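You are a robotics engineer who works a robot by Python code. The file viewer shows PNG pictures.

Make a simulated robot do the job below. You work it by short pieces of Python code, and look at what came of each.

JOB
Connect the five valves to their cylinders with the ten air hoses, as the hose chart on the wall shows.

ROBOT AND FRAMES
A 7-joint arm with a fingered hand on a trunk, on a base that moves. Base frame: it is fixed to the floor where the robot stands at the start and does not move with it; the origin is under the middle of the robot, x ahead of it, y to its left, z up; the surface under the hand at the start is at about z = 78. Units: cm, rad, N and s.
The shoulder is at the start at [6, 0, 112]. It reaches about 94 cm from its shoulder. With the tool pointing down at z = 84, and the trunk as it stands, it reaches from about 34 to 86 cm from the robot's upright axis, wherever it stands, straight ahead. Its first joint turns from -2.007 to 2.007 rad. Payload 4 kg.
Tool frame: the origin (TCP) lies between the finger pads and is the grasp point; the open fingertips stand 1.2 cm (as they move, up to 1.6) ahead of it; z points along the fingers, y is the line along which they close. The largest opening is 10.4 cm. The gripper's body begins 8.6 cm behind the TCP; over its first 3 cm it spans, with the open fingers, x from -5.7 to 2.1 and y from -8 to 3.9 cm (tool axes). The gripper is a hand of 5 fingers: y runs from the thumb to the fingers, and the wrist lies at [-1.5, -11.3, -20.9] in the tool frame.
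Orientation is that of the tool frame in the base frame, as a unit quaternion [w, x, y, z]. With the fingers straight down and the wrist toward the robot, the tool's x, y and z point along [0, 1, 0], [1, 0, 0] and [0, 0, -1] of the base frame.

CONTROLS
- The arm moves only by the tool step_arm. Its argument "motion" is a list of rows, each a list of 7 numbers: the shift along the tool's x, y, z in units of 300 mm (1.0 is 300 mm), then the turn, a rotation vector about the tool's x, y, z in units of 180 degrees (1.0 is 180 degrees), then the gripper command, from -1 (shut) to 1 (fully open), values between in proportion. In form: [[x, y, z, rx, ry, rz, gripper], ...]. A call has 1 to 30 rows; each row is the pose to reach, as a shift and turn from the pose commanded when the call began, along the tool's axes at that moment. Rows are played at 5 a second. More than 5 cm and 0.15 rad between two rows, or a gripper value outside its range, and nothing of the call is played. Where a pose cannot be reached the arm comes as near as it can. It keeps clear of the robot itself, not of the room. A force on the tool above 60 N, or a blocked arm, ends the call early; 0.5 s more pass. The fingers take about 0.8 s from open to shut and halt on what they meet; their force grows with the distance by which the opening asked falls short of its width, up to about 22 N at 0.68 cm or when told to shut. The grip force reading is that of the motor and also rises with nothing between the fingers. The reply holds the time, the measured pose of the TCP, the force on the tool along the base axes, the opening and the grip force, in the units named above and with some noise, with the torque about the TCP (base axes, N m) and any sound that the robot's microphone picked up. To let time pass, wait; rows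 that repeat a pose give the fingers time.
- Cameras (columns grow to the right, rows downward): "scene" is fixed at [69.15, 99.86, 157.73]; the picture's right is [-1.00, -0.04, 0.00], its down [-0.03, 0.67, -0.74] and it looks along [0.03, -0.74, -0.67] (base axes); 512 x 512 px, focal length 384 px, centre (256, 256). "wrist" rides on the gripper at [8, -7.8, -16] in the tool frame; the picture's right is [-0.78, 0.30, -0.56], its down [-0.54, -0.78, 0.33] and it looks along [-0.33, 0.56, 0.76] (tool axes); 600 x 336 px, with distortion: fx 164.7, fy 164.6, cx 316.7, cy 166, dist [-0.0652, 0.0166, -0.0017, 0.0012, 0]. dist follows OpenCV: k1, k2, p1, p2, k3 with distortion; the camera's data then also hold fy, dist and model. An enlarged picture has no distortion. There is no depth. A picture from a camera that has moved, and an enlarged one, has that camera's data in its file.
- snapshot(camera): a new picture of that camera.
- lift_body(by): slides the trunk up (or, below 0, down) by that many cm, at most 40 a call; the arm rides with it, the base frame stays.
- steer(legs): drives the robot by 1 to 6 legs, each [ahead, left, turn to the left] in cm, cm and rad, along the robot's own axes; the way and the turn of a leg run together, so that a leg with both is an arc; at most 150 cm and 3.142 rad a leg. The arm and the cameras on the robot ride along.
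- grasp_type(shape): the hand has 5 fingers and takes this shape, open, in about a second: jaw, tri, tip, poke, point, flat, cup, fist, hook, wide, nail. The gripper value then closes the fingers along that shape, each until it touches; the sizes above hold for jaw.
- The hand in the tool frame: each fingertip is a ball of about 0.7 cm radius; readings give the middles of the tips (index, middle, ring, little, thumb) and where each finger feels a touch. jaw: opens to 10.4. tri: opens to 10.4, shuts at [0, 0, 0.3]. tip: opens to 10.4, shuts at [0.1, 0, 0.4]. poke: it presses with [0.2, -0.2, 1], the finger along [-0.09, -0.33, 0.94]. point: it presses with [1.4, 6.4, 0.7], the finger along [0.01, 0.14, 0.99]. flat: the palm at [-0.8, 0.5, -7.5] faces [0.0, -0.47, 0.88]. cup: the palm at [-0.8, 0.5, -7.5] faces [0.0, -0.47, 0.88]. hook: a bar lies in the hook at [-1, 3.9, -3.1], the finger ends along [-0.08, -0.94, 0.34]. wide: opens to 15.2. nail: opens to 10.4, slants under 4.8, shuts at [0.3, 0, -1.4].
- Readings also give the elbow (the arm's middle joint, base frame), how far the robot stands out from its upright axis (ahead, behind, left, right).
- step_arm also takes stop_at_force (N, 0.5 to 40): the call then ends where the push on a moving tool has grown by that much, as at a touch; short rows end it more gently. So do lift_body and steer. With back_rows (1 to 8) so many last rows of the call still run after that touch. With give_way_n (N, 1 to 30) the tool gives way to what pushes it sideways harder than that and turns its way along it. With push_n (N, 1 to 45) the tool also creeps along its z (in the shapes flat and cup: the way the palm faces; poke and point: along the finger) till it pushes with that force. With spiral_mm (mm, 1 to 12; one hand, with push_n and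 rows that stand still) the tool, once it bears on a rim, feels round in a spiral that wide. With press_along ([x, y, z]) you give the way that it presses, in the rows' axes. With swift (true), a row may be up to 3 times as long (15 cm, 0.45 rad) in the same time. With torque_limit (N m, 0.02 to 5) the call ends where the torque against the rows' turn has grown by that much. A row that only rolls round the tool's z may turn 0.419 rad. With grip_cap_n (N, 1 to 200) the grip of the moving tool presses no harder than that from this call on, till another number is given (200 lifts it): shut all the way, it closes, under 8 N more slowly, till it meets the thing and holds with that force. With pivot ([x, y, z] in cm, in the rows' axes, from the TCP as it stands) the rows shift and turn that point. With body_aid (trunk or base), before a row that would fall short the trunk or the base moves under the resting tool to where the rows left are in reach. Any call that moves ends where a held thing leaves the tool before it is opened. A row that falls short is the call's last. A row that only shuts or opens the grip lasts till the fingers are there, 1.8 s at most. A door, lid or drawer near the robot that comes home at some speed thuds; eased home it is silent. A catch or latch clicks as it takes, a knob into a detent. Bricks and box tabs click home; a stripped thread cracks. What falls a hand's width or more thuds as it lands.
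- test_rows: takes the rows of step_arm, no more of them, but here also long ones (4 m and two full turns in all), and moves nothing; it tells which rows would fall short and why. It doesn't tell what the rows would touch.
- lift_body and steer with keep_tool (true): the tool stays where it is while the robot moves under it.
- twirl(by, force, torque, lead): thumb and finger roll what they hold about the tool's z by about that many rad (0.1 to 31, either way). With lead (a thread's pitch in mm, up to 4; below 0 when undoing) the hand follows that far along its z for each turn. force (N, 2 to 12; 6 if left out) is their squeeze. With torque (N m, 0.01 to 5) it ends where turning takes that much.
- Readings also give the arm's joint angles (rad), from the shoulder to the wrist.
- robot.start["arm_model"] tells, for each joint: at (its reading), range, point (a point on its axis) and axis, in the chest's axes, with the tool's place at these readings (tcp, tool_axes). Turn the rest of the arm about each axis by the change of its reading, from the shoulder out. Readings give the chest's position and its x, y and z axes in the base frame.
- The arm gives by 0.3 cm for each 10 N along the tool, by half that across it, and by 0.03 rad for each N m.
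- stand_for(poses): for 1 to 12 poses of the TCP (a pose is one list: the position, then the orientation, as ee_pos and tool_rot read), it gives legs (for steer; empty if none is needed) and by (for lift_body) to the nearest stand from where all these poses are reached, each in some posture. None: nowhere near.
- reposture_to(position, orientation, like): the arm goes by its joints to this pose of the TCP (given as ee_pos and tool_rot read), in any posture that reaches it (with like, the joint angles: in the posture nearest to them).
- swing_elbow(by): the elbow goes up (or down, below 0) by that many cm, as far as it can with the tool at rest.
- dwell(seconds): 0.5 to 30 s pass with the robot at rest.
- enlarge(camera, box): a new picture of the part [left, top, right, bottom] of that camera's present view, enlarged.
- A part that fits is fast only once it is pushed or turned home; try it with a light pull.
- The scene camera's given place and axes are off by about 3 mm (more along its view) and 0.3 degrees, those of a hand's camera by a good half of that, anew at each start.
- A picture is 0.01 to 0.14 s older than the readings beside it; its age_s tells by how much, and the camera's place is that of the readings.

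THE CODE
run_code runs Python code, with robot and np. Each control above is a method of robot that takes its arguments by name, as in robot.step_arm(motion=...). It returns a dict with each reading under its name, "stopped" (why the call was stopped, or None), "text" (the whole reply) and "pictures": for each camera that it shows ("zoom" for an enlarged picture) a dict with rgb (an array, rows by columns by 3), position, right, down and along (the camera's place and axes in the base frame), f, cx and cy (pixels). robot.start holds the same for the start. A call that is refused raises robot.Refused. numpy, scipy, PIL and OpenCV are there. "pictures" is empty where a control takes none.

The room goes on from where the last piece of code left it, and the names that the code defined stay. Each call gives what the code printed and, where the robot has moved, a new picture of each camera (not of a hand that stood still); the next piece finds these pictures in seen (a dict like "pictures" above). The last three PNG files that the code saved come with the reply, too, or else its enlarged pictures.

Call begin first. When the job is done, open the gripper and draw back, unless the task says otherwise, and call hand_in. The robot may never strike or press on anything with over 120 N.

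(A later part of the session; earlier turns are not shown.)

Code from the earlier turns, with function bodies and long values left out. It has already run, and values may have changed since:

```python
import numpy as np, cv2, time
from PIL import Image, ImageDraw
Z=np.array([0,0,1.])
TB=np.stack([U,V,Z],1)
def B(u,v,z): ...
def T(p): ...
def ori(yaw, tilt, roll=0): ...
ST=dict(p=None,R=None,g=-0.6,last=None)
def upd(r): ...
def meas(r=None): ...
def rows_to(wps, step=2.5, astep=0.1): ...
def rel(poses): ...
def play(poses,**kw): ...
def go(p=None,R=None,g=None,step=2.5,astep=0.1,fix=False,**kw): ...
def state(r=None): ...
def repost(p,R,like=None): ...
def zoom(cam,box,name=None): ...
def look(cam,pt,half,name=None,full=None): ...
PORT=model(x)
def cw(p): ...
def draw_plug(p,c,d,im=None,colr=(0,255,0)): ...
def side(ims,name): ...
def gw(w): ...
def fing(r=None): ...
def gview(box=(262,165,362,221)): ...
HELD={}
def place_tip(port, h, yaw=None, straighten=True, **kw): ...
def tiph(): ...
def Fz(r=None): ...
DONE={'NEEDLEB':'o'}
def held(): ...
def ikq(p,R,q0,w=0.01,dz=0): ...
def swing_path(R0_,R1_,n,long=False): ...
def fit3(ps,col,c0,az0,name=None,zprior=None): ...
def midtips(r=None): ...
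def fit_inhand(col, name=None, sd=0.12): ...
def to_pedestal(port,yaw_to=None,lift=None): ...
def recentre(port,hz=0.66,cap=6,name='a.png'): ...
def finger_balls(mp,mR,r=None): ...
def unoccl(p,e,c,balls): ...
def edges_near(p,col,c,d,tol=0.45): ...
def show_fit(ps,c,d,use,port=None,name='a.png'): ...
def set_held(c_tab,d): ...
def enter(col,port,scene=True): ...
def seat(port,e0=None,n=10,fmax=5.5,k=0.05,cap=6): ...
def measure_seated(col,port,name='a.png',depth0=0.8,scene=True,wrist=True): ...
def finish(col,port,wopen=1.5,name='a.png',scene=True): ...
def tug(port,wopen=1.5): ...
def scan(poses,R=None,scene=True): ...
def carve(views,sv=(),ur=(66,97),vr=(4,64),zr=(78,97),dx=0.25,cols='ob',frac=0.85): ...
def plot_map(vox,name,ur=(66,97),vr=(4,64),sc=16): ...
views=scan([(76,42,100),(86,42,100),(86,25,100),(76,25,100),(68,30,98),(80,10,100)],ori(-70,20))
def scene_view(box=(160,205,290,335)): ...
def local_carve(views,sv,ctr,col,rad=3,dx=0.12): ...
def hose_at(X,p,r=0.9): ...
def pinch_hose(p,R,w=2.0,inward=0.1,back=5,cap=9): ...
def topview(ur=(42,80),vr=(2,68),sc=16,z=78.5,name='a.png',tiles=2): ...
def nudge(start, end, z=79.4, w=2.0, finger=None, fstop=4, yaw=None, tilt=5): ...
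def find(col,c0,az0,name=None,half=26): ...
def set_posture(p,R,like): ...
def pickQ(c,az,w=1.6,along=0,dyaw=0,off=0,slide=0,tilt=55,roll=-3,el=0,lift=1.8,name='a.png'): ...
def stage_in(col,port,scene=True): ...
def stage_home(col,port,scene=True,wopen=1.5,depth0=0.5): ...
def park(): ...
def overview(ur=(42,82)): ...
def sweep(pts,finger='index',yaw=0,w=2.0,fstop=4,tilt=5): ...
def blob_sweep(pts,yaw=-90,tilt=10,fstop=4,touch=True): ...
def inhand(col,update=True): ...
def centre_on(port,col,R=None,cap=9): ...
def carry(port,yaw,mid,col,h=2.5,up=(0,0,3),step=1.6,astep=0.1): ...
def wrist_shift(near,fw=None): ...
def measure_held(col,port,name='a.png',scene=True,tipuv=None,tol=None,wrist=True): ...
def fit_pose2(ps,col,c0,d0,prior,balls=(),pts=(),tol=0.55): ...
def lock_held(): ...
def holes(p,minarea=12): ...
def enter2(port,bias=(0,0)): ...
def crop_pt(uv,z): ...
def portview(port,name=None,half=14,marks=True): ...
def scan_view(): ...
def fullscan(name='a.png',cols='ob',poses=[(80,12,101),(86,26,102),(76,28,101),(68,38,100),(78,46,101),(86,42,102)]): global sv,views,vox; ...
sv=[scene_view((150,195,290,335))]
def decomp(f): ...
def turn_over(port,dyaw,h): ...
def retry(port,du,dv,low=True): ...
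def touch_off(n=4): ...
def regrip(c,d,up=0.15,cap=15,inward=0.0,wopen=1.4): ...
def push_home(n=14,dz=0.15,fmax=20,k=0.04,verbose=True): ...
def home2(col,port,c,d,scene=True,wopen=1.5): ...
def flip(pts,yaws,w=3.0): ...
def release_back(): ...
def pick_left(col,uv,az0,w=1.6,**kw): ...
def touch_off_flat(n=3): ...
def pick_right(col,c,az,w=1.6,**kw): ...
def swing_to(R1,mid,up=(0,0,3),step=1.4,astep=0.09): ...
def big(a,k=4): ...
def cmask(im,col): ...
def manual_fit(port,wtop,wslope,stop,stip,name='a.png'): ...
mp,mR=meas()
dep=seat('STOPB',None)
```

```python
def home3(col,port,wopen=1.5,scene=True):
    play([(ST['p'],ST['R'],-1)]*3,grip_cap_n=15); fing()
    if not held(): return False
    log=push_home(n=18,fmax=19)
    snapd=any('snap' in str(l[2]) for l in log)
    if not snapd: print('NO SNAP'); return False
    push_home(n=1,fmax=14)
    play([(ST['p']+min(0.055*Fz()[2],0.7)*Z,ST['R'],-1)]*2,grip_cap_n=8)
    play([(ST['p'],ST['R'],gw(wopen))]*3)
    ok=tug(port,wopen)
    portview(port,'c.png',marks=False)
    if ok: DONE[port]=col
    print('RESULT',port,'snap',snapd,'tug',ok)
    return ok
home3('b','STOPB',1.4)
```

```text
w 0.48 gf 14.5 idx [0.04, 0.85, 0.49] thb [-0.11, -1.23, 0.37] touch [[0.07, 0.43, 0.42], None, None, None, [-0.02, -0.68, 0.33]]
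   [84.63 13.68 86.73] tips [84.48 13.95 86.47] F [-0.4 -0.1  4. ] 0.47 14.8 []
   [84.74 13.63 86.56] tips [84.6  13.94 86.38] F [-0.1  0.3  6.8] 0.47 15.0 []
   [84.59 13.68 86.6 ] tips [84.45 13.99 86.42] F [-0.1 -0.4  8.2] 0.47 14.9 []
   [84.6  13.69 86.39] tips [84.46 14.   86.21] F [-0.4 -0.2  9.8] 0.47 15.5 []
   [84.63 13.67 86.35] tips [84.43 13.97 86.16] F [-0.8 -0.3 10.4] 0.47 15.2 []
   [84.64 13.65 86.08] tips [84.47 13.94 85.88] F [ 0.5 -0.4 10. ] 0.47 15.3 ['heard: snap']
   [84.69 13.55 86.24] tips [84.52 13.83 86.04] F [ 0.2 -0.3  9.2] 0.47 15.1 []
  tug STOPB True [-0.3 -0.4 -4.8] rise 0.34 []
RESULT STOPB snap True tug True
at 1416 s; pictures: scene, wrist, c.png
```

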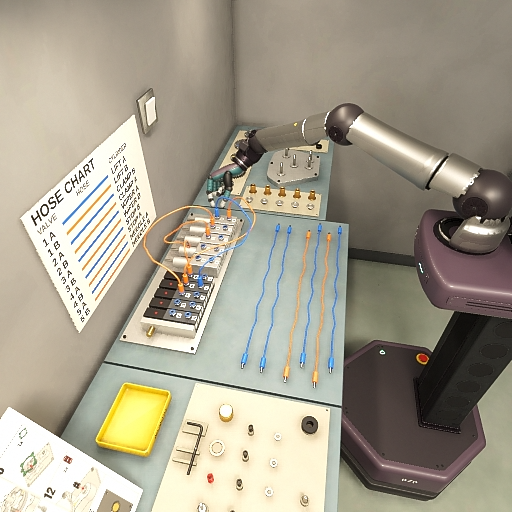

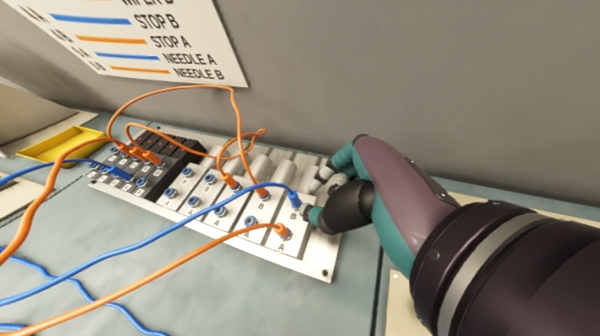

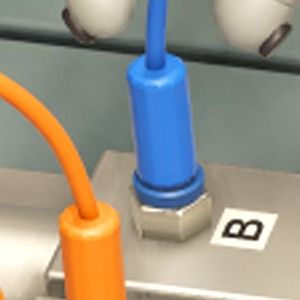

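```python
go(T(ST['p'])+(0,-3,6),step=1.2,stop_at_force=4)
go((78,6,107),ori(-40,20),step=2.5,stop_at_force=6) 
go((64,4,106),ori(-40,20),step=3.5)
fullscan(cols='ob',poses=[(80,12,104),(86,26,105),(76,28,105),(66,38,104),(78,46,104),(62,24,104),(86,42,105)])
```

```text
OFF by 5.94 0.167
t: 1430.6
ee_pos: [75.26, -2.57, 104.7]
tool_rot: [-0.03, 0.969, 0.175, 0.17]
wrist_force: [0.9, 0.0, -0.4]
moment: [0.01, 0.0, 0.0]
width: 1.34
gripper_force: 0.1
shape: tip
fingertips: [[0.1, 1.5, 0.49], [-0.78, -0.38, -4.81], [-2.55, -0.66, -5.38], [-3.6, -0.87, -6.18], [0.07, -1.58, 0.32]]
joint
OFF by 19.89 0.167
t: 1432.0
ee_pos: [75.5, -2.51, 104.61]
tool_rot: [-0.03, 0.969, 0.175, 0.17]
wrist_force: [0.3, 0.0, -1.1]
moment: [-0.02, 0.04, -0.03]
width: 1.34
gripper_force: 0.0
shape: tip
fingertips: [[0.1, 1.5, 0.49], [-0.78, -0.38, -4.81], [-2.55, -0.66, -5.38], [-3.6, -0.87, -6.18], [0.07, -1.58, 0.32]]
j
OFF by 17.8 0.174
t: 1433.0
ee_pos: [75.36, -1.7, 104.6]
tool_rot: [-0.025, 0.968, 0.179, 0.173]
wrist_force: [0.3, -1.5, 0.4]
moment: [0.02, 0.0, 0.01]
width: 1.34
gripper_force: 0.0
shape: tip
fingertips: [[0.1, 1.5, 0.49], [-0.78, -0.38, -4.81], [-2.55, -0.66, -5.38], [-3.6, -0.87, -6.18], [0.07, -1.58, 0.32]]
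joi
OFF by 28.71 0.176
t: 1434.3
ee_pos: [75.37, -1.33, 104.54]
tool_rot: [-0.026, 0.968, 0.18, 0.173]
wrist_force: [0.6, 0.5, -0.1]
moment: [-0.03, 0.0, -0.02]
width: 1.34
gripper_force: 0.1
shape: tip
fingertips: [[0.1, 1.5, 0.49], [-0.78, -0.38, -4.81], [-2.55, -0.66, -5.38], [-3.6, -0.87, -6.18], [0.07, -1.58, 0.32]]

OFF by 35.46 0.174
t: 1435.3
ee_pos: [75.46, -1.27, 104.58]
tool_rot: [-0.027, 0.968, 0.179, 0.171]
wrist_force: [0.4, -0.6, 0.3]
moment: [0.0, 0.0, 0.0]
width: 1.34
gripper_force: 0.0
shape: tip
fingertips: [[0.1, 1.5, 0.49], [-0.78, -0.38, -4.81], [-2.55, -0.66, -5.38], [-3.6, -0.87, -6.18], [0.07, -1.58, 0.32]]
joi
OFF by 17.55 0.178
t: 1436.3
ee_pos: [75.12, -0.45, 104.73]
tool_rot: [-0.026, 0.968, 0.181, 0.173]
wrist_force: [0.9, -0.3, 0.5]
moment: [0.0, 0.01, -0.01]
width: 1.34
gripper_force: 0.0
shape: tip
fingertips: [[0.1, 1.5, 0.49], [-0.78, -0.38, -4.81], [-2.55, -0.66, -5.38], [-3.6, -0.87, -6.18], [0.07, -1.58, 0.32]]

OFF by 31.98 0.176
t: 1437.4
ee_pos: [75.27, 0.34, 104.57]
tool_rot: [-0.026, 0.967, 0.18, 0.176]
wrist_force: [-0.1, -0.1, -0.5]
moment: [0.01, 0.01, 0.01]
width: 1.34
gripper_force: 0.1
shape: tip
fingertips: [[0.1, 1.5, 0.49], [-0.78, -0.38, -4.81], [-2.55, -0.66, -5.38], [-3.6, -0.87, -6.18], [0.07, -1.58, 0.32]]

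OFF by 17.93 0.003
t: 1438.6
ee_pos: [74.83, 1.94, 104.54]
tool_rot: [-0.025, 0.968, 0.179, 0.176]
wrist_force: [1.8, -0.2, 0.2]
moment: [-0.02, -0.01, -0.06]
width: 1.34
gripper_force: 0.1
shape: tip
fingertips: [[0.1, 1.5, 0.49], [-0.78, -0.38, -4.81], [-2.55, -0.66, -5.38], [-3.6, -0.87, -6.18], [0.07, -1.58, 0.32]
at 1440 s; pictures: scene, wrist, a.png, b.png
```

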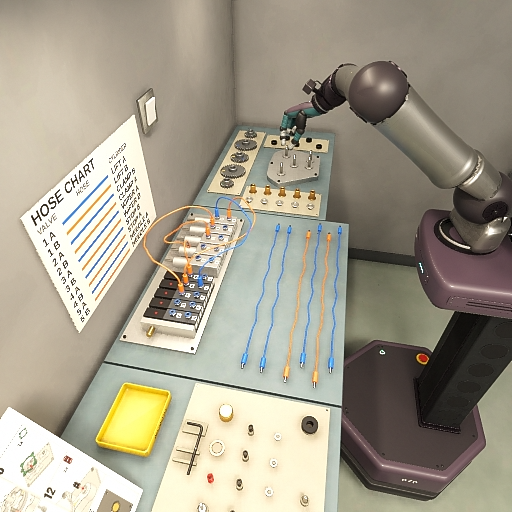

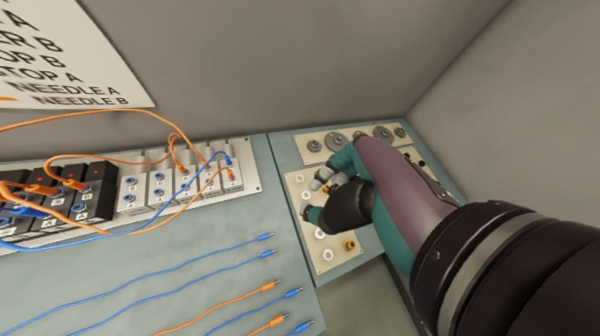

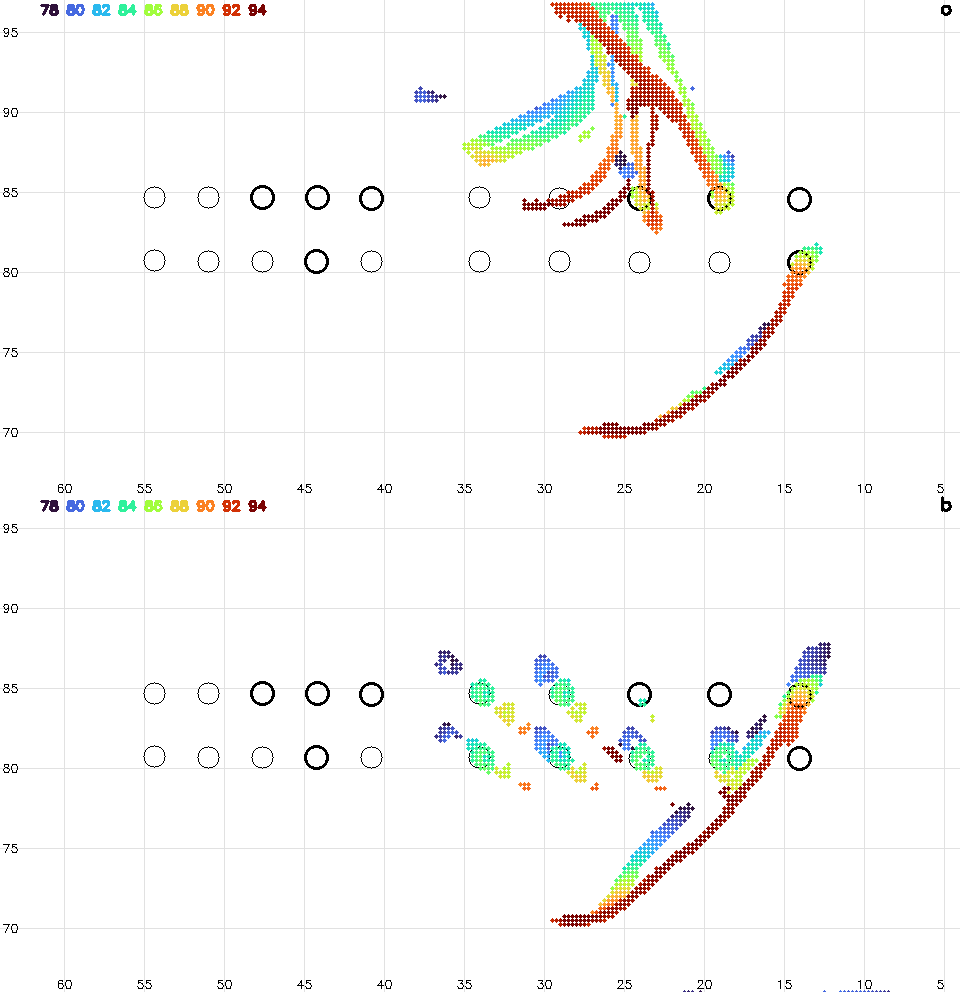

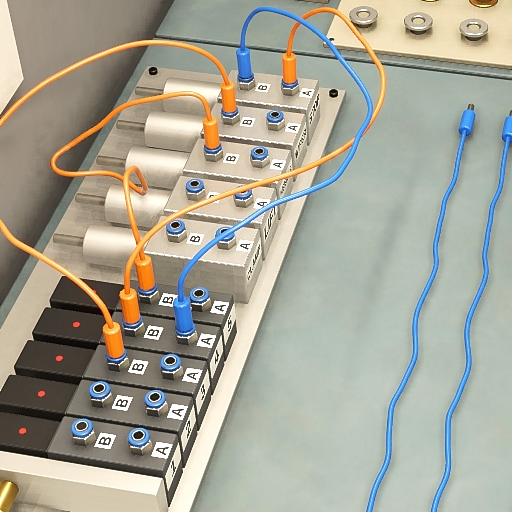

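```python
state(); print([j['range'] for j in robot.start['arm_model']['joints']] if 'joints' in robot.start['arm_model'] else robot.start['arm_model'])
decomp(repost); decomp(play)
QP=[-0.9,0.7,-1.1,2.0,0.2,0.2,0.5]
set_posture((62,10,112),ori(-40,20),QP); state()
```

```text
t 1440.0 tcp [ 64.25   3.85 105.92] F [ 0.2  0.8 -1. ] M [0.01 0.   0.02] w 1.34 gf 0.1 q [-0.21  0.9  -1.42  1.78 -1.47 -1.12  2.25] elb [ 45.  38. 134.] chest [ 12.5  32.4 111.8]
{'at': [1.5221, 0.01134, 1.30847, 2.05373, 0.26878, 0.46496, -0.41958], 'range': [[-1.95477, 1.95477], [-0.31416, 2.70526], [-2.56563, 2.56563], [0.03491, 2.6529], [-2.86234, 2.86234], [-2.00713, 2.00713], [-3.00197, 3.00197]], 'point': [[5.92, -0.05, -9.98], [5.92, -0.06, 0.02], [5.92, -0.18, 10.51], [5.91, -0.47, 35.01], [15.61, -2.51, 29.79], [36.21, -6.85, 18.69], [40.43, -6.84, 13.1]], 'axis': [[0.0007, 0.0005, -1.0], [0.9988, 0.0486, 0.0008], [-0.0002, -0.0118, 0.9999], [0.212, 0.9772, 0.0116], [0.8656, -0.1822, -0.4664], [0.3248, 0.9132, 0.246], [0.6028, 0.0006, -0.7979]], 'slides': [False, False, False, False, False, False, False], 'tcp': [47.58, -5.33, -2.22], 'tool_axes': [[-0.0002, 1.0, 0.0005], [1.0, 0.0002, 0.0012], [0.0012, 0.0005, -1.0]]}
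def repost (p, R, like=None) : l=ST['last']; if_not_none like ->L380; best=None; q0=next((np.array((0, 1.2, 0.2, 1.4, 0, -0.4, 0.0)),np.array(l['joint angles']))); <CALL_FUNCTION_EX 0>; _=B(p,R,np.array(l['chest position']),np.array(l['chest axes']).T,q0,ref=np.array((0, 1.2, 0.1, 1.4, 0, 0, 0.0))); q=_[0]; e=_[1]; if_none best ->L356; if_true (e<(best[1]-0.01)) ->L356; ->L124; best=(q,e); ->L124; ik; like=best[0]; L380:; <CALL_FUNCTION_EX 0>; x=next(p); <LIST_APPEND 2>; ->L446; float(x); x=x; x=next(like); <LIST_APPEND 2>; ->L520; float(x); x=x; r=robot.reposture_to(B(position=[],orientation=R2q(R),like=[])); sync(r); return r; <!SWAP>; upd; <!SWAP>; x=?; <RERAISE 0>; <!SWAP>; ?; <!SWAP>; x=?; <RERAISE 0>

def play (poses, **kw) : r=None; if_false poses ->L1022; L22:; ch=poses[:30]; _=next(enumerate(ch)); i=_[0]; _=_[1]; a=_[0]; b=_[1]; g=_[2]; if_true (np.linalg.norm(Rot.from_matrix((ST['R'].T@b)).as_rotvec())>2.9) ->L252; ->L54; L252:; ch=ch[:i]; ?; ->L270; L266:; ?; L270:; poses=poses[len(ch):]; <BUILD_MAP 1>; <DICT_MERGE 1>; <CALL_FUNCTION_EX 1>; r=rel(ch)(kw); _=ch[-1]; ST['p']=_[0]; ST['R']=_[1]; ST['g']=_[2]; if_false r['stopped'] ->L518; print('STOPPED:',r['stopped']); sync(r); return r; _=meas(r); mp=_[0]; mR=_[1]; e=np.linalg.norm((mp-ST['p'])); ea=np.linalg.norm(Rot.from_matrix((mR.T@ST['R'])).as_rotvec()); if_true ('push_n' in kw) ->L818; if_false ('give_way_n' in kw) ->L842; sync(r); ->L1002; if_true (e>1.5) ->L866; if_false (ea>0.06) ->L1002; print('OFF by',round(e,2),round(ea,3)); print(r['text'][:300]); sync(r); r['stopped']='off'; return r; if_false poses ->L1022; ->L22; return r

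t 1444.9 tcp [ 61.99  10.01 112.05] F [ 0.2 -0.5 -0.1] M [ 0.04 -0.01  0.01] w 1.34 gf 0.0 q [ 0.1   0.16 -0.6   1.88  0.72  0.54 -0.36] elb [ 24.  32. 147.] chest [ 12.6  32.4 111.8]
at 1445 s; pictures: scene, wrist
```

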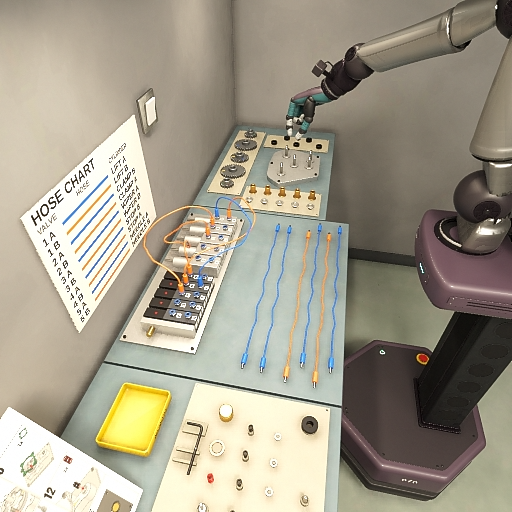

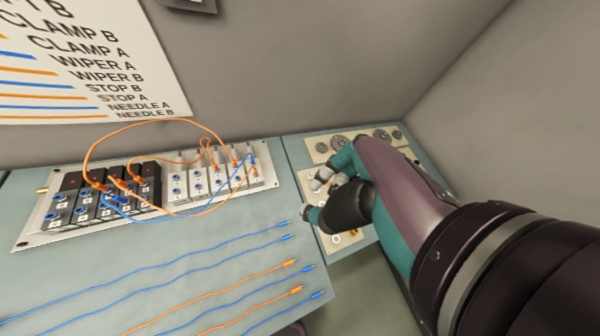

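```python
fullscan(cols='ob',poses=[(80,12,104),(86,26,105),(76,28,105),(66,24,104),(66,38,104),(78,46,104),(86,42,105)])
def trace(col,ctr,rad=5,step=1.0):
    X=local_carve(views,sv,ctr,col,rad=rad)
    for v in np.arange(ctr[1]-rad+0.5,ctr[1]+rad,step):
        Y=X[abs(X[:,1]-v)<0.2]
        if len(Y): print(col,v,len(Y),Y.mean(0).round(2),Y.std(0).round(2))
    return X
Xo=trace('o',(72,28,93)); Xb=trace('b',(72,28,93))
```

```text
o 23.5 111 [70.35 23.48 93.07] [0.15 0.1  0.41]
o 24.5 138 [70.08 24.5  92.82] [0.13 0.13 0.36]
o 25.5 91 [69.94 25.52 92.65] [0.12 0.1  0.32]
o 26.5 82 [69.96 26.47 92.42] [0.11 0.1  0.3 ]
o 27.5 15 [70.1  27.33 92.44] [0.11 0.03 0.22]
o 30.5 10 [71.21 30.63 91.78] [0.04 0.06 0.18]
o 31.5 55 [71.73 31.53 91.69] [0.14 0.1  0.21]
o 32.5 55 [72.53 32.49 91.6 ] [0.13 0.1  0.22]
b 23.5 154 [72.9  23.48 93.13] [0.2  0.1  0.46]
b 24.5 287 [71.99 24.51 92.76] [0.23 0.13 0.61]
b 25.5 325 [71.34 25.52 92.47] [0.24 0.1  0.97]
b 26.5 323 [70.9  26.48 92.02] [0.21 0.1  1.15]
b 27.5 243 [70.66 27.48 92.12] [0.28 0.13 0.95]
b 28.5 123 [70.4  28.52 92.81] [0.13 0.1  0.49]
b 29.5 103 [70.41 29.47 93.  ] [0.12 0.1  0.67]
b 30.5 127 [70.55 30.51 92.76] [0.11 0.13 0.35]
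b 31.5 125 [70.63 31.52 92.78] [0.14 0.1  0.38]
b 32.5 169 [70.36 32.48 94.06] [0.49 0.1  2.2 ]
at 1464 s; pictures: scene, wrist, a.png, b.png
```

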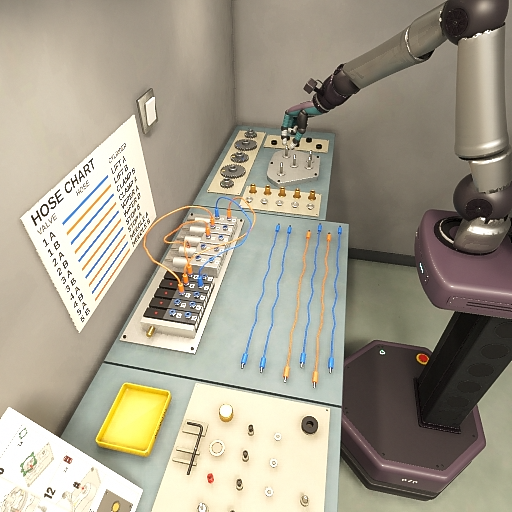

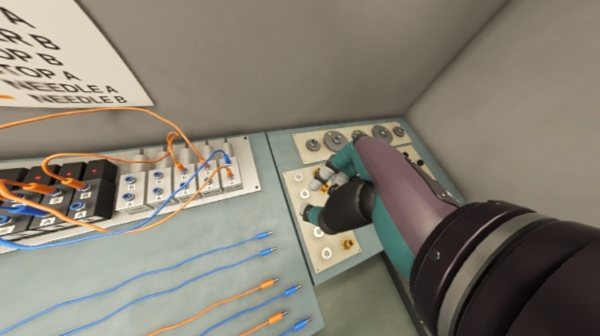

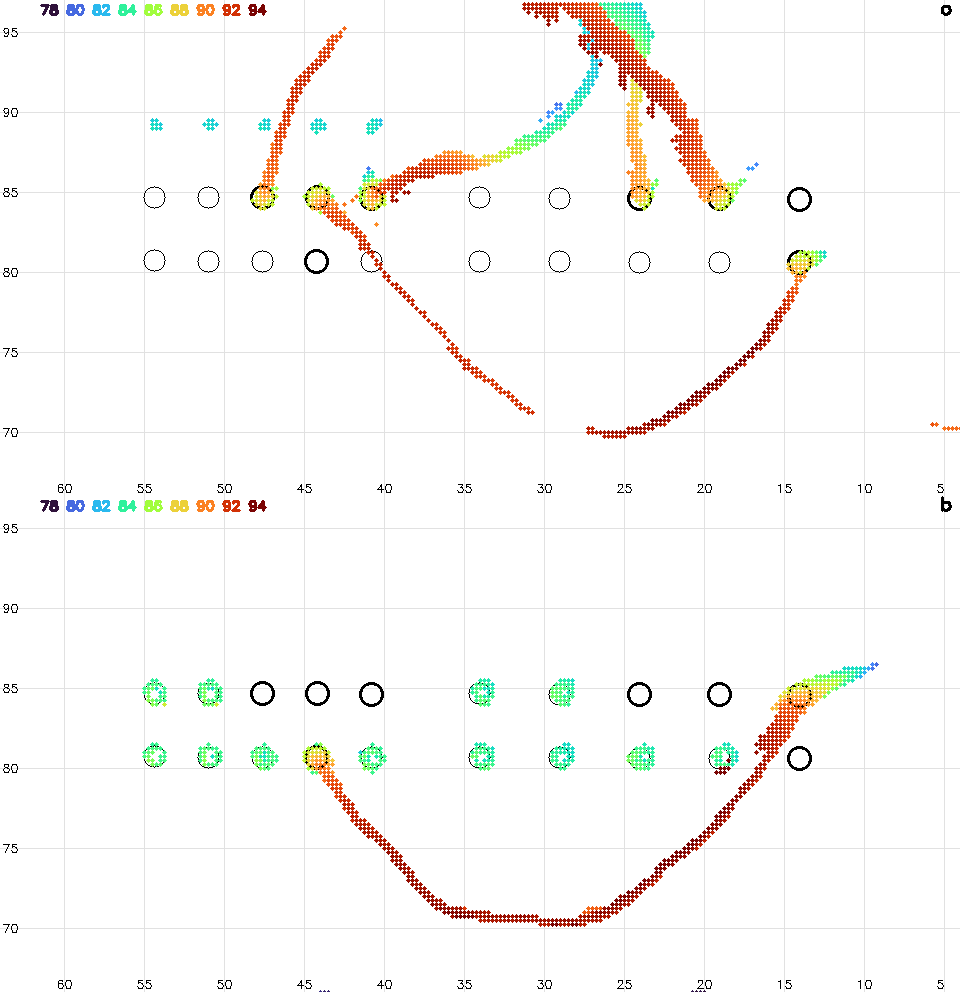

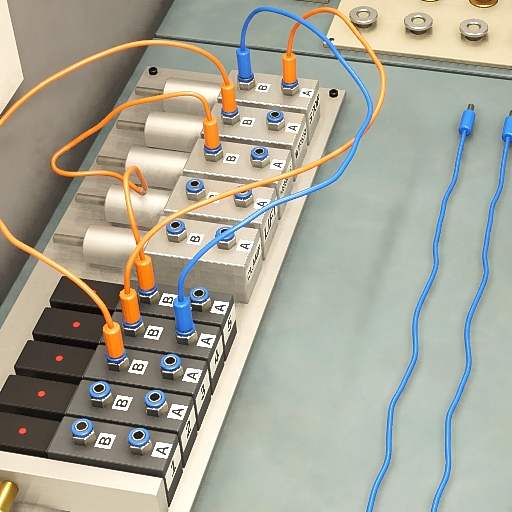

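```python
Rf=ori(0,0,-20)
go((66,28,106),Rf,gw(2.4),step=3.5); state()
i0,i1=pinch_hose((70.4,28.5,91.7),Rf,w=2.4)
side([i0[40:300,150:450],i1[40:300,150:450]],'b.png')
```

```text
t 1466.4 tcp [ 65.54  28.02 106.14] F [-0.3  0.1 -0.8] M [-0.02  0.01  0.  ] w 2.15 gf 0.1 q [ 0.08  0.14 -0.13  2.21  2.37  0.27 -2.49] elb [ 23.  32. 147.] chest [ 12.6  32.5 111.7]
at [0.08 0.03 0.02] [0.6 0.5 0.1]
  w 0.01 gf 8.9 idx [0.24, 0.31, 0.38] thb [-0.04, -0.61, 0.22] touch None
at 1474 s; pictures: scene, wrist, b.png
```

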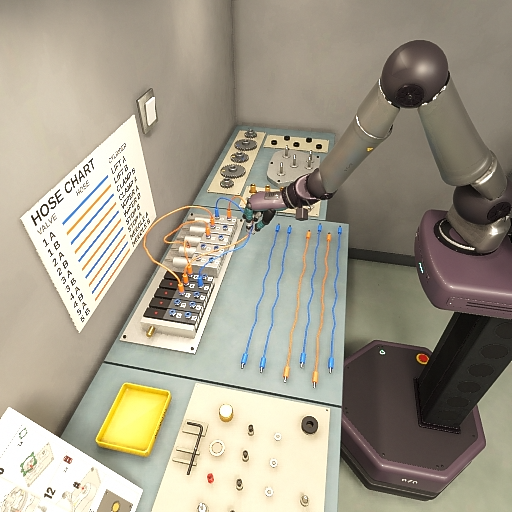

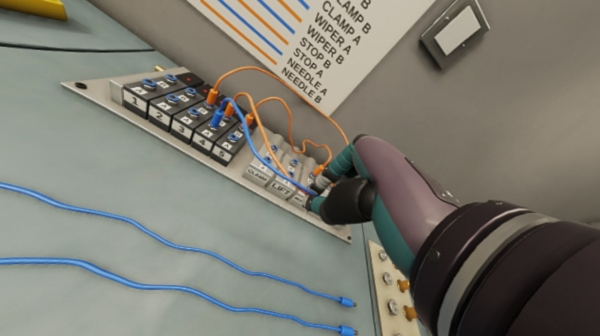

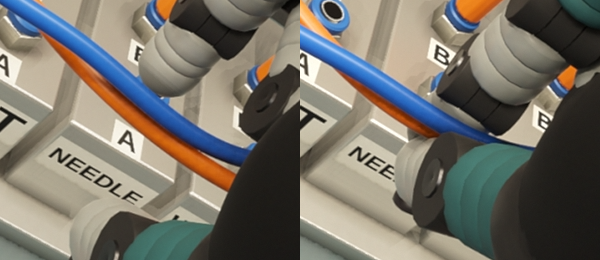

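```python
pts=[(74,28.5,97),(82,28.5,101.3),(89,28.5,99.3),(93,28.5,92.5)]
poses=[(B(*p),ori(0,0,-20),-1) for p in pts]
t=robot.test_rows(motion=rel(poses)); print(t['text'][:400])
if 'short' not in t['text'] or 'no row' in t['text'].lower():
    r=flip(pts,[0,0,0,0])
```

```text
every row is in reach
fingertips at the last pose, as now bent (base frame): [[96.8, 13.5, 92.2], [94.1, 13.0, 97.3], [93.2, 11.4, 98.0], [92.9, 10.3, 98.5], [95.9, 13.5, 92.0]]
t 1486.9 tcp [92.86 28.46 92.41] F [-0.1  0.5  0.2] M [-0.03 -0.01 -0.01] w 0.01 gf 9.6 q [-0.09  1.03 -0.32  1.25  2.15  0.26 -1.98] elb [ 48.  35. 130.] chest [ 12.8  32.4 111.9]
  w 0.01 gf 9.6 idx [0.24, 0.31, 0.38] thb [0.12, -0.57, 0.32] touch None
at 1487 s; pictures: scene, wrist, a.png
```

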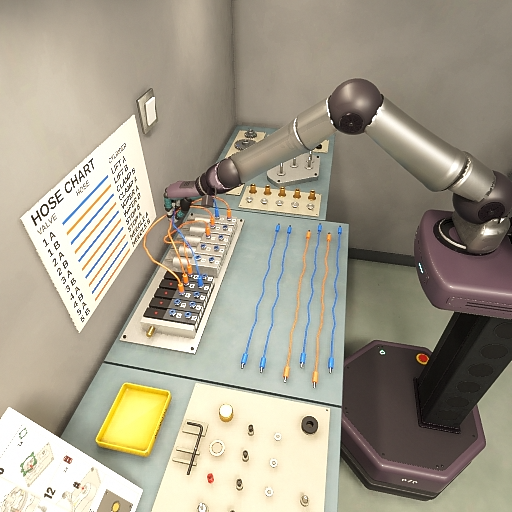

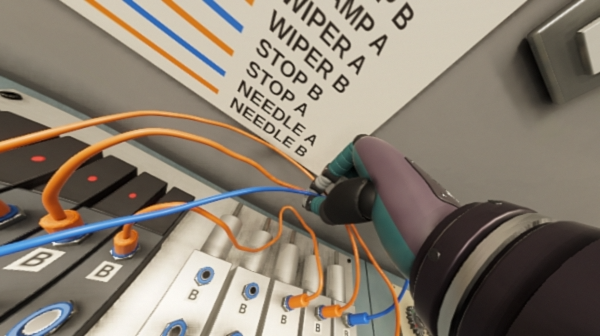

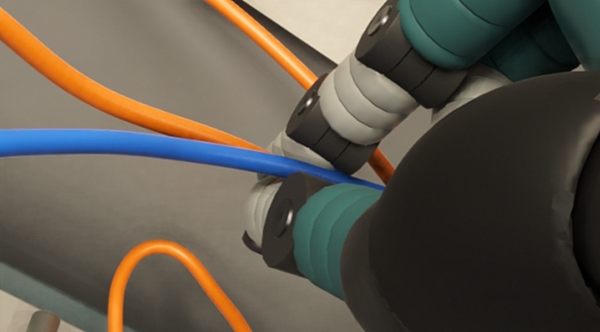

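```python
upd(robot.dwell(seconds=5))
release_back(); state(); overview()
```

```text
STOPPED: stopped in row 10: the force on the tool changed by as much as was asked; the commanded pose now lies on the row's line, as far along as the tool got
t 1505.3 tcp [ 63.94   4.2  106.04] F [0.  0.2 0. ] M [ 0.03 -0.01  0.  ] w 3.28 gf 0.1 q [ 0.34  0.4  -0.48  1.79  1.04  0.55 -0.7 ] elb [ 31.  28. 144.] chest [ 12.5  32.3 111.6]
at 1505 s; pictures: scene, wrist, a.png, b.png
```

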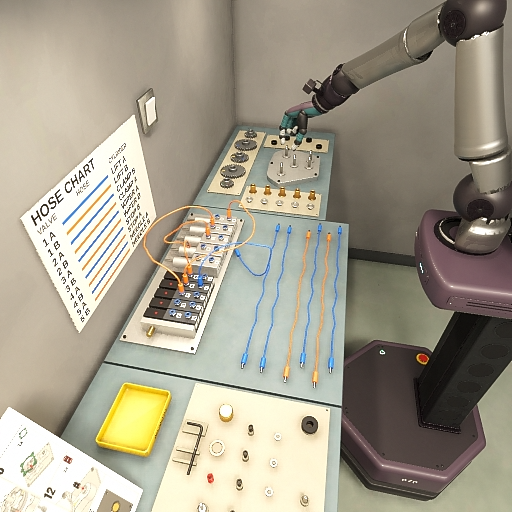

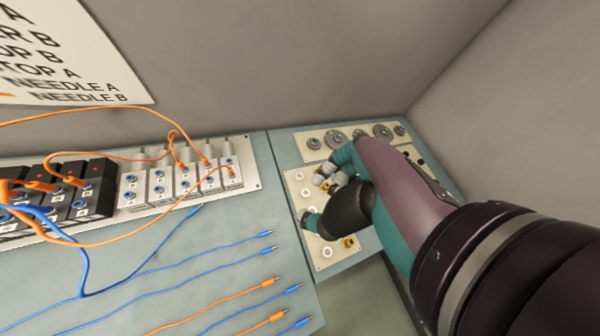

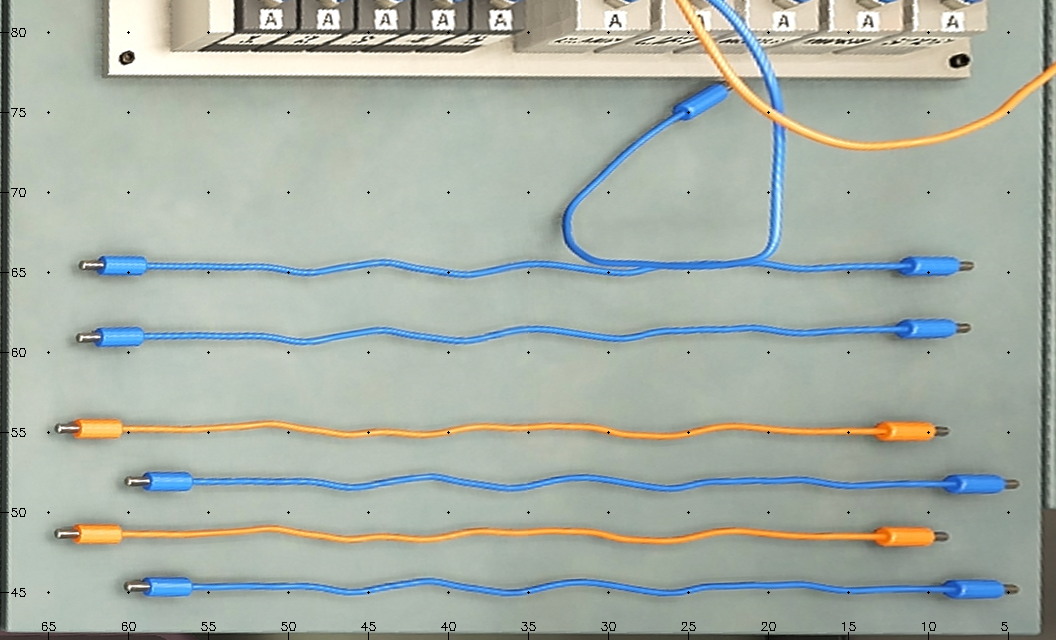

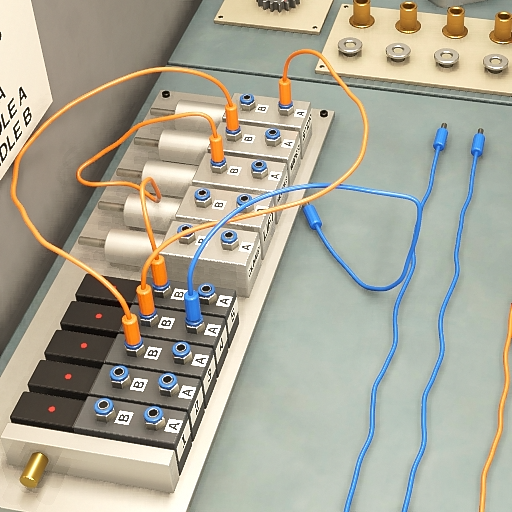

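```python
def portsheet(ports,name='a.png',half=12):
    ims=[]
    for p in ports:
        im=look('scene',PORT[p]+(0,0,1.0),half)['rgb']; im=cv2.resize(im,(330,330),interpolation=cv2.INTER_AREA).copy()
        cv2.putText(im,p,(5,20),0,0.7,(255,0,0),2); ims.append(im)
    while len(ims)%4: ims.append(np.zeros_like(ims[0]))
    Image.fromarray(np.vstack([np.hstack(ims[i:i+4]) for i in range(0,len(ims),4)])).save(name)
portsheet(['3B','4B','5B','4A','NEEDLEB','WIPERB','STOPA','STOPB'])
DONE.pop('STOPB',None)
c,az=find('b',(75.7,24.2),-55,name='b.png')
```

```text
plug [75.58 24.31 78.6 ] az -59.7 el 0 res 0.7
at 1505 s; pictures: a.png, b.png
```

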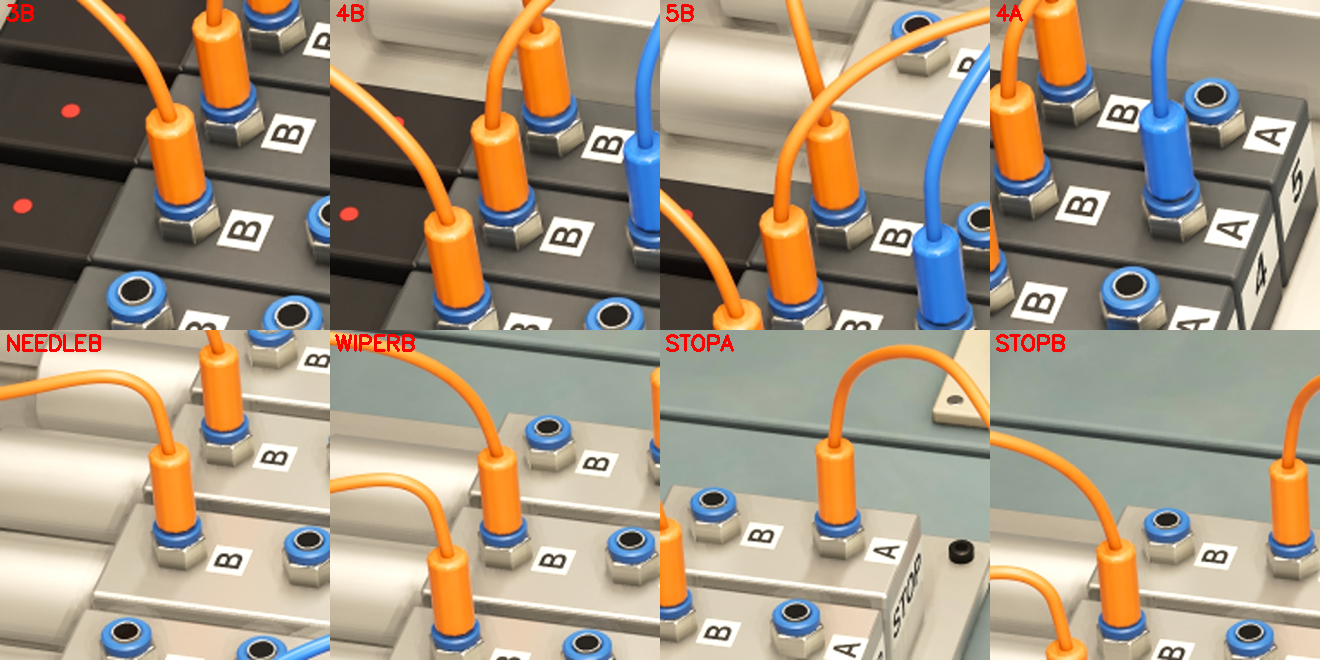

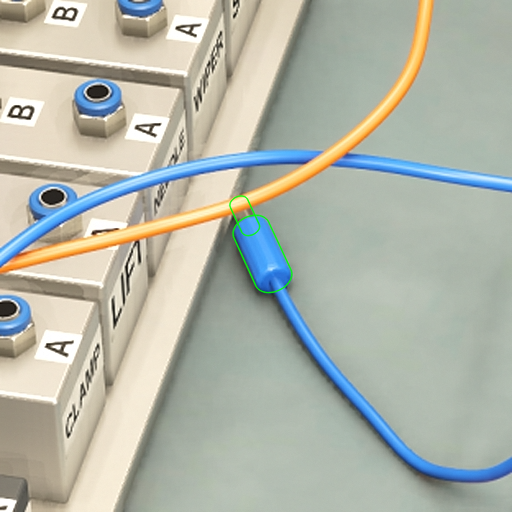

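```python
fullscan(cols='ob',poses=[(80,12,104),(76,28,105),(66,24,104),(66,38,104),(78,46,104),(86,42,105)])
Xo=trace('o',(72,28,92))
```

```text
o 23.5 155 [71.44 23.48 92.58] [0.22 0.1  0.43]
o 24.5 28 [70.75 24.35 91.86] [0.16 0.05 0.44]
o 27.5 211 [69.56 27.52 92.87] [0.11 0.13 0.62]
o 28.5 193 [69.42 28.52 92.99] [0.12 0.1  0.65]
o 29.5 190 [69.31 29.48 92.95] [0.11 0.1  0.69]
o 30.5 211 [69.24 30.51 92.96] [0.11 0.13 0.61]
o 31.5 107 [69.31 31.52 92.78] [0.11 0.1  0.51]
o 32.5 64 [69.6  32.48 92.4 ] [0.1  0.1  0.38]
at 1522 s; pictures: scene, wrist, a.png, b.png
```

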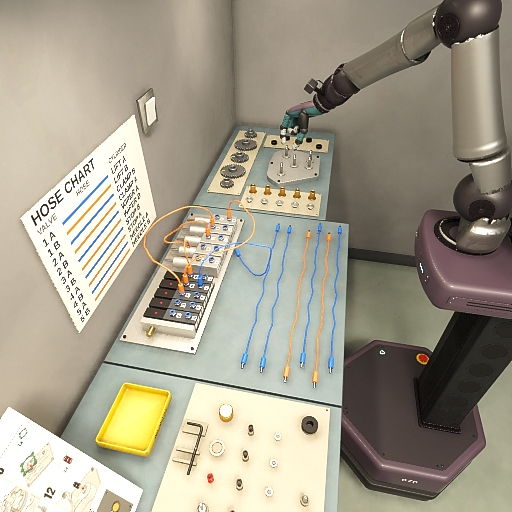

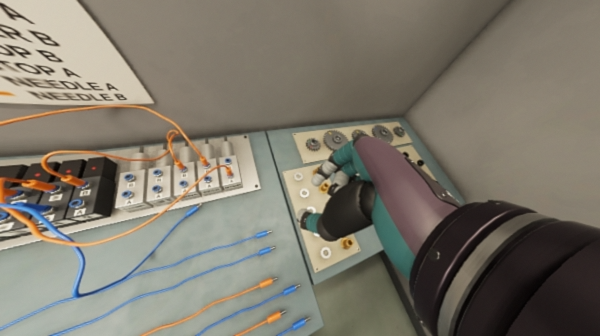

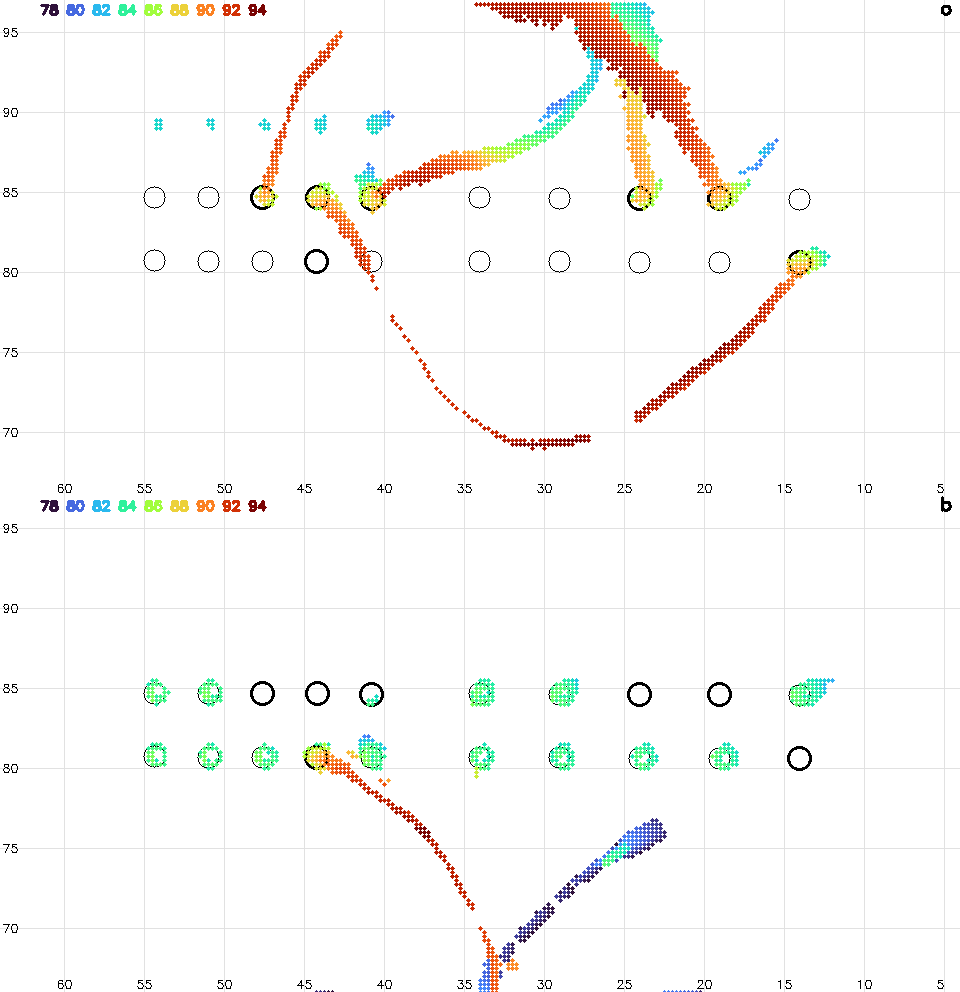

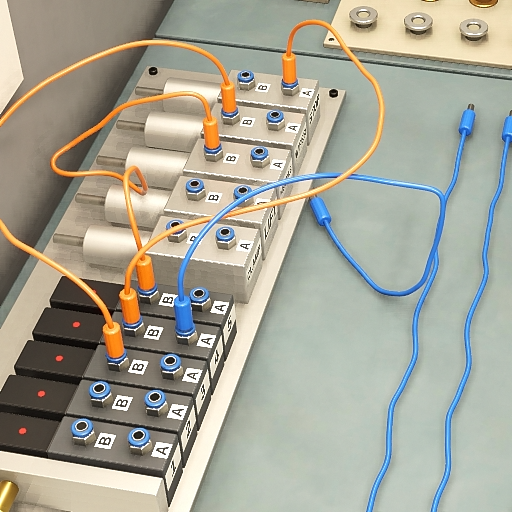

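```python
def shape(s):
    r=upd(robot.grasp_type(shape=s)); ST['g']=1.0; return r
def chk(r):
    if r['stopped']: raise RuntimeError('stopped: '+str(r['stopped']))
    return r
Rf=ori(12,0,-20)
go((62,20,108),ori(-10,10),step=3.5)
shape('jaw')
chk(go((66,28,106),Rf,gw(3.0),step=3)); state(); print(ST['last']['fingertips'])
i0,i1=pinch_hose((69.4,28.8,92.0),Rf,w=3.0,cap=5)
side([i0[40:300,150:450],i1[40:300,150:450]],'b.png')
```

```text
t 1526.9 tcp [ 65.7   27.78 106.23] F [-0.8 -0.   0.2] M [ 0.01 -0.03 -0.01] w 3.41 gf 5.5 q [ 0.1   0.18 -0.24  2.15  1.8   0.48 -2.12] elb [ 25.  32. 146.] chest [ 12.7  32.5 111.8]
[[0.7, 2.29, 0.42], [-1.17, 2.4, 0.4], [-2.78, 2.28, 0.09], [-4.22, 2.51, -1.15], [-0.01, -2.52, 0.3]]
at [-0.14  0.2  -0.1 ] [0.3 0.7 0.1]
  w 0.0 gf 4.8 idx [0.61, 0.24, 0.39] thb [-0.01, -0.91, 0.46] touch None
at 1534 s; pictures: scene, wrist, b.png
```

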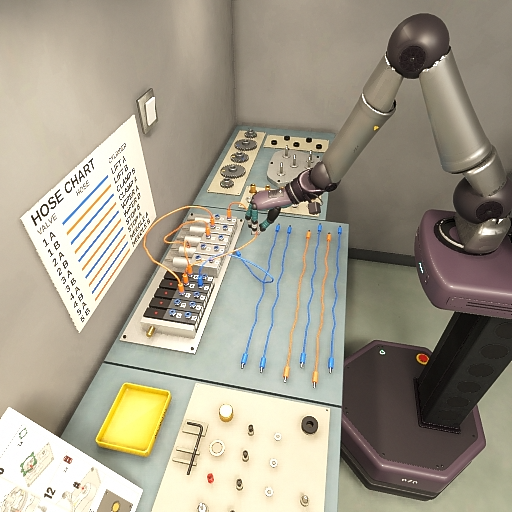

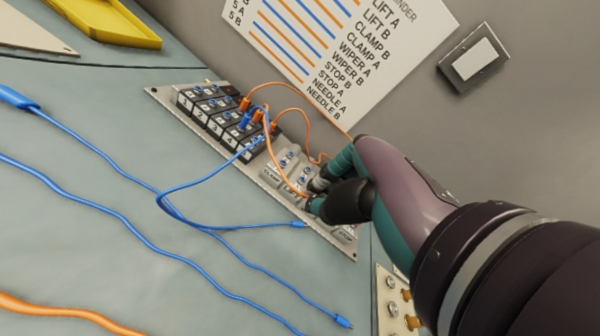

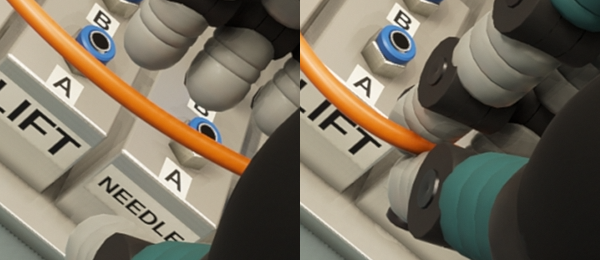

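```python
def flip(pts,yaws,fs=3.5):
    poses=[(B(*p),ori(y,0,-20),-1) for p,y in zip(pts,yaws)]
    t=robot.test_rows(motion=rel(poses))
    if 'every row' not in t['text']: print(t['text']); return None
    r=play(rows_to(poses,1.3,0.08),stop_at_force=fs); state(); fing()
    Image.fromarray(zoom('scene',(140,175,300,335))['rgb']).save('a.png')
    return r
r=flip([(74,29,97),(82,29,100.5),(89,28.5,98.5),(92.5,28.5,92.5)],[8,0,0,0])
```

```text
t 1546.9 tcp [92.21 28.18 92.49] F [ 0.6  0.4 -0.9] M [0.01 0.03 0.03] w 0.0 gf 4.8 q [ 0.03  0.99 -0.12  1.28  2.34  0.19 -2.31] elb [ 48.  31. 131.] chest [ 12.7  32.5 111.7]
  w 0.0 gf 4.8 idx [0.61, 0.24, 0.39] thb [-0.01, -0.91, 0.46] touch None
at 1547 s; pictures: scene, wrist, a.png
```

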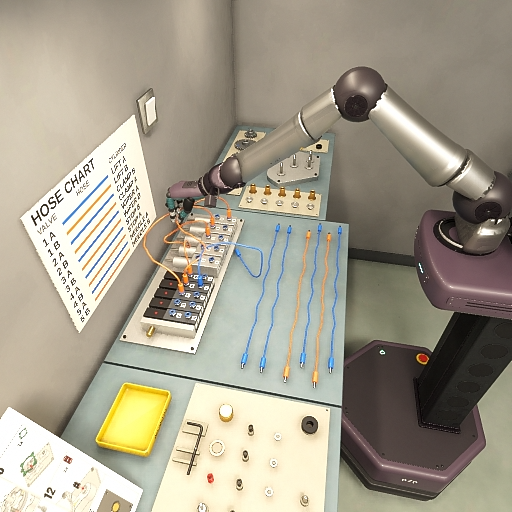

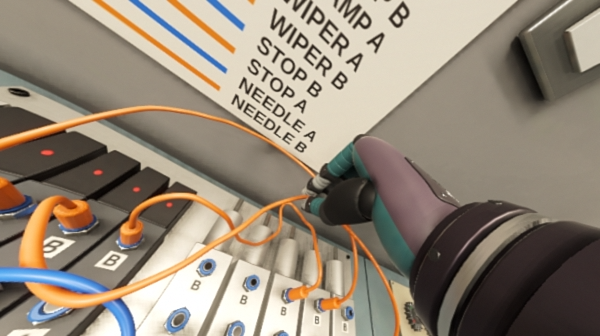

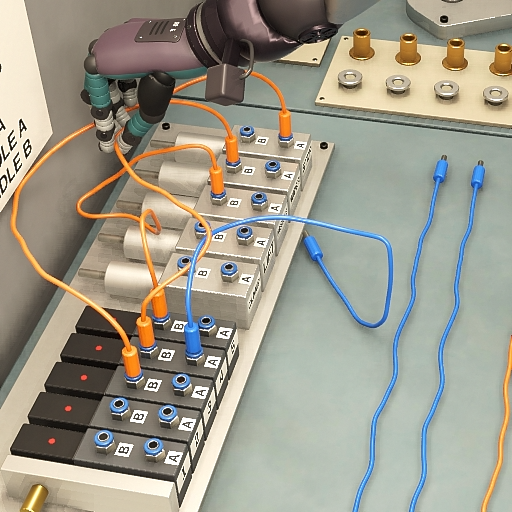

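```python
def release_up(w=3.6):
    play([(ST['p'],ST['R'],gw(w))]*4)
    p=T(ST['p'])
    r=go((p[0]-2.5,p[1],100),step=1.0,stop_at_force=2.5)
    if not r['stopped']: r=go((p[0]-3,p[1],106),step=1.0,stop_at_force=2.5)
    state()
    Image.fromarray(zoom('scene',(130,140,300,310))['rgb']).save('a.png')
release_up()
```

```text
STOPPED: stopped in row 6: the force on the tool changed by as much as was asked; the commanded pose now lies on the row's line, as far along as the tool got
t 1554.9 tcp [ 89.57  27.89 103.39] F [-0.9 -0.2 -2.1] M [ 0.03 -0.05 -0.01] w 3.66 gf 0.1 q [ 0.33  0.76  0.34  1.38  2.03 -0.07 -2.27] elb [ 42.  25. 137.] chest [ 12.6  32.4 111.7]
at 1555 s; pictures: scene, wrist, a.png
```

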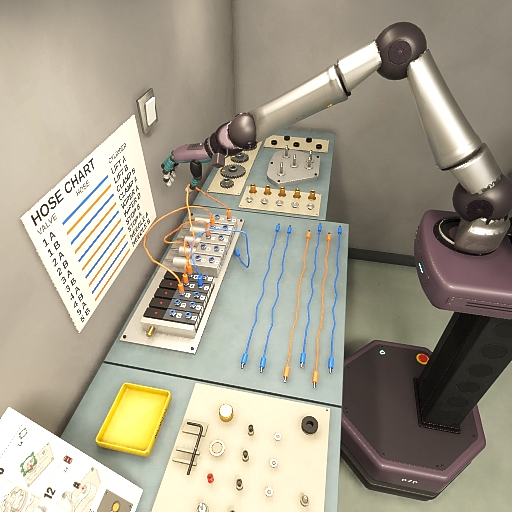

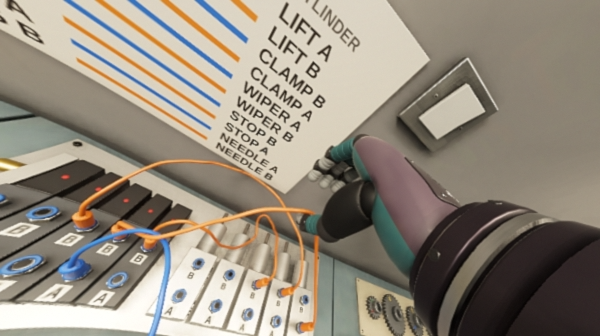

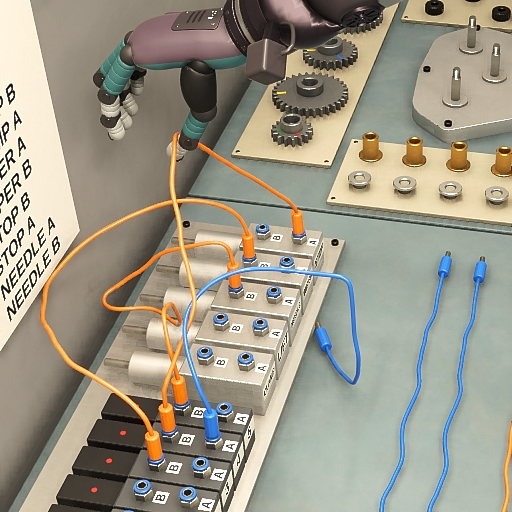

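```python
r=go((89.3,28,100.5),ori(0,0,-8),gw(5.0),step=0.8,astep=0.06,stop_at_force=3)
r=go((88.3,28,100.5),ori(0,0,2),gw(6.0),step=0.6,astep=0.06,stop_at_force=3)
state(); print(ST['last']['fingertips'])
Image.fromarray(zoom('scene',(130,140,300,310))['rgb']).save('a.png')
Image.fromarray(gview((240,150,380,260))['rgb']).save('b.png')
```

```text
t 1558.0 tcp [ 88.26  28.35 100.47] F [-0.7  0.6 -0.1] M [0.02 0.   0.01] w 6.09 gf 0.2 q [ 0.48  1.    0.82  1.07  2.25 -0.74 -2.79] elb [ 44.  19. 131.] chest [ 12.7  32.4 111.7]
[[0.57, 3.65, 0.4], [-1.07, 3.72, 0.45], [-2.78, 3.72, -0.05], [-4.15, 4.03, -1.16], [0.02, -3.9, 0.34]]
at 1558 s; pictures: scene, wrist, a.png, b.png
```

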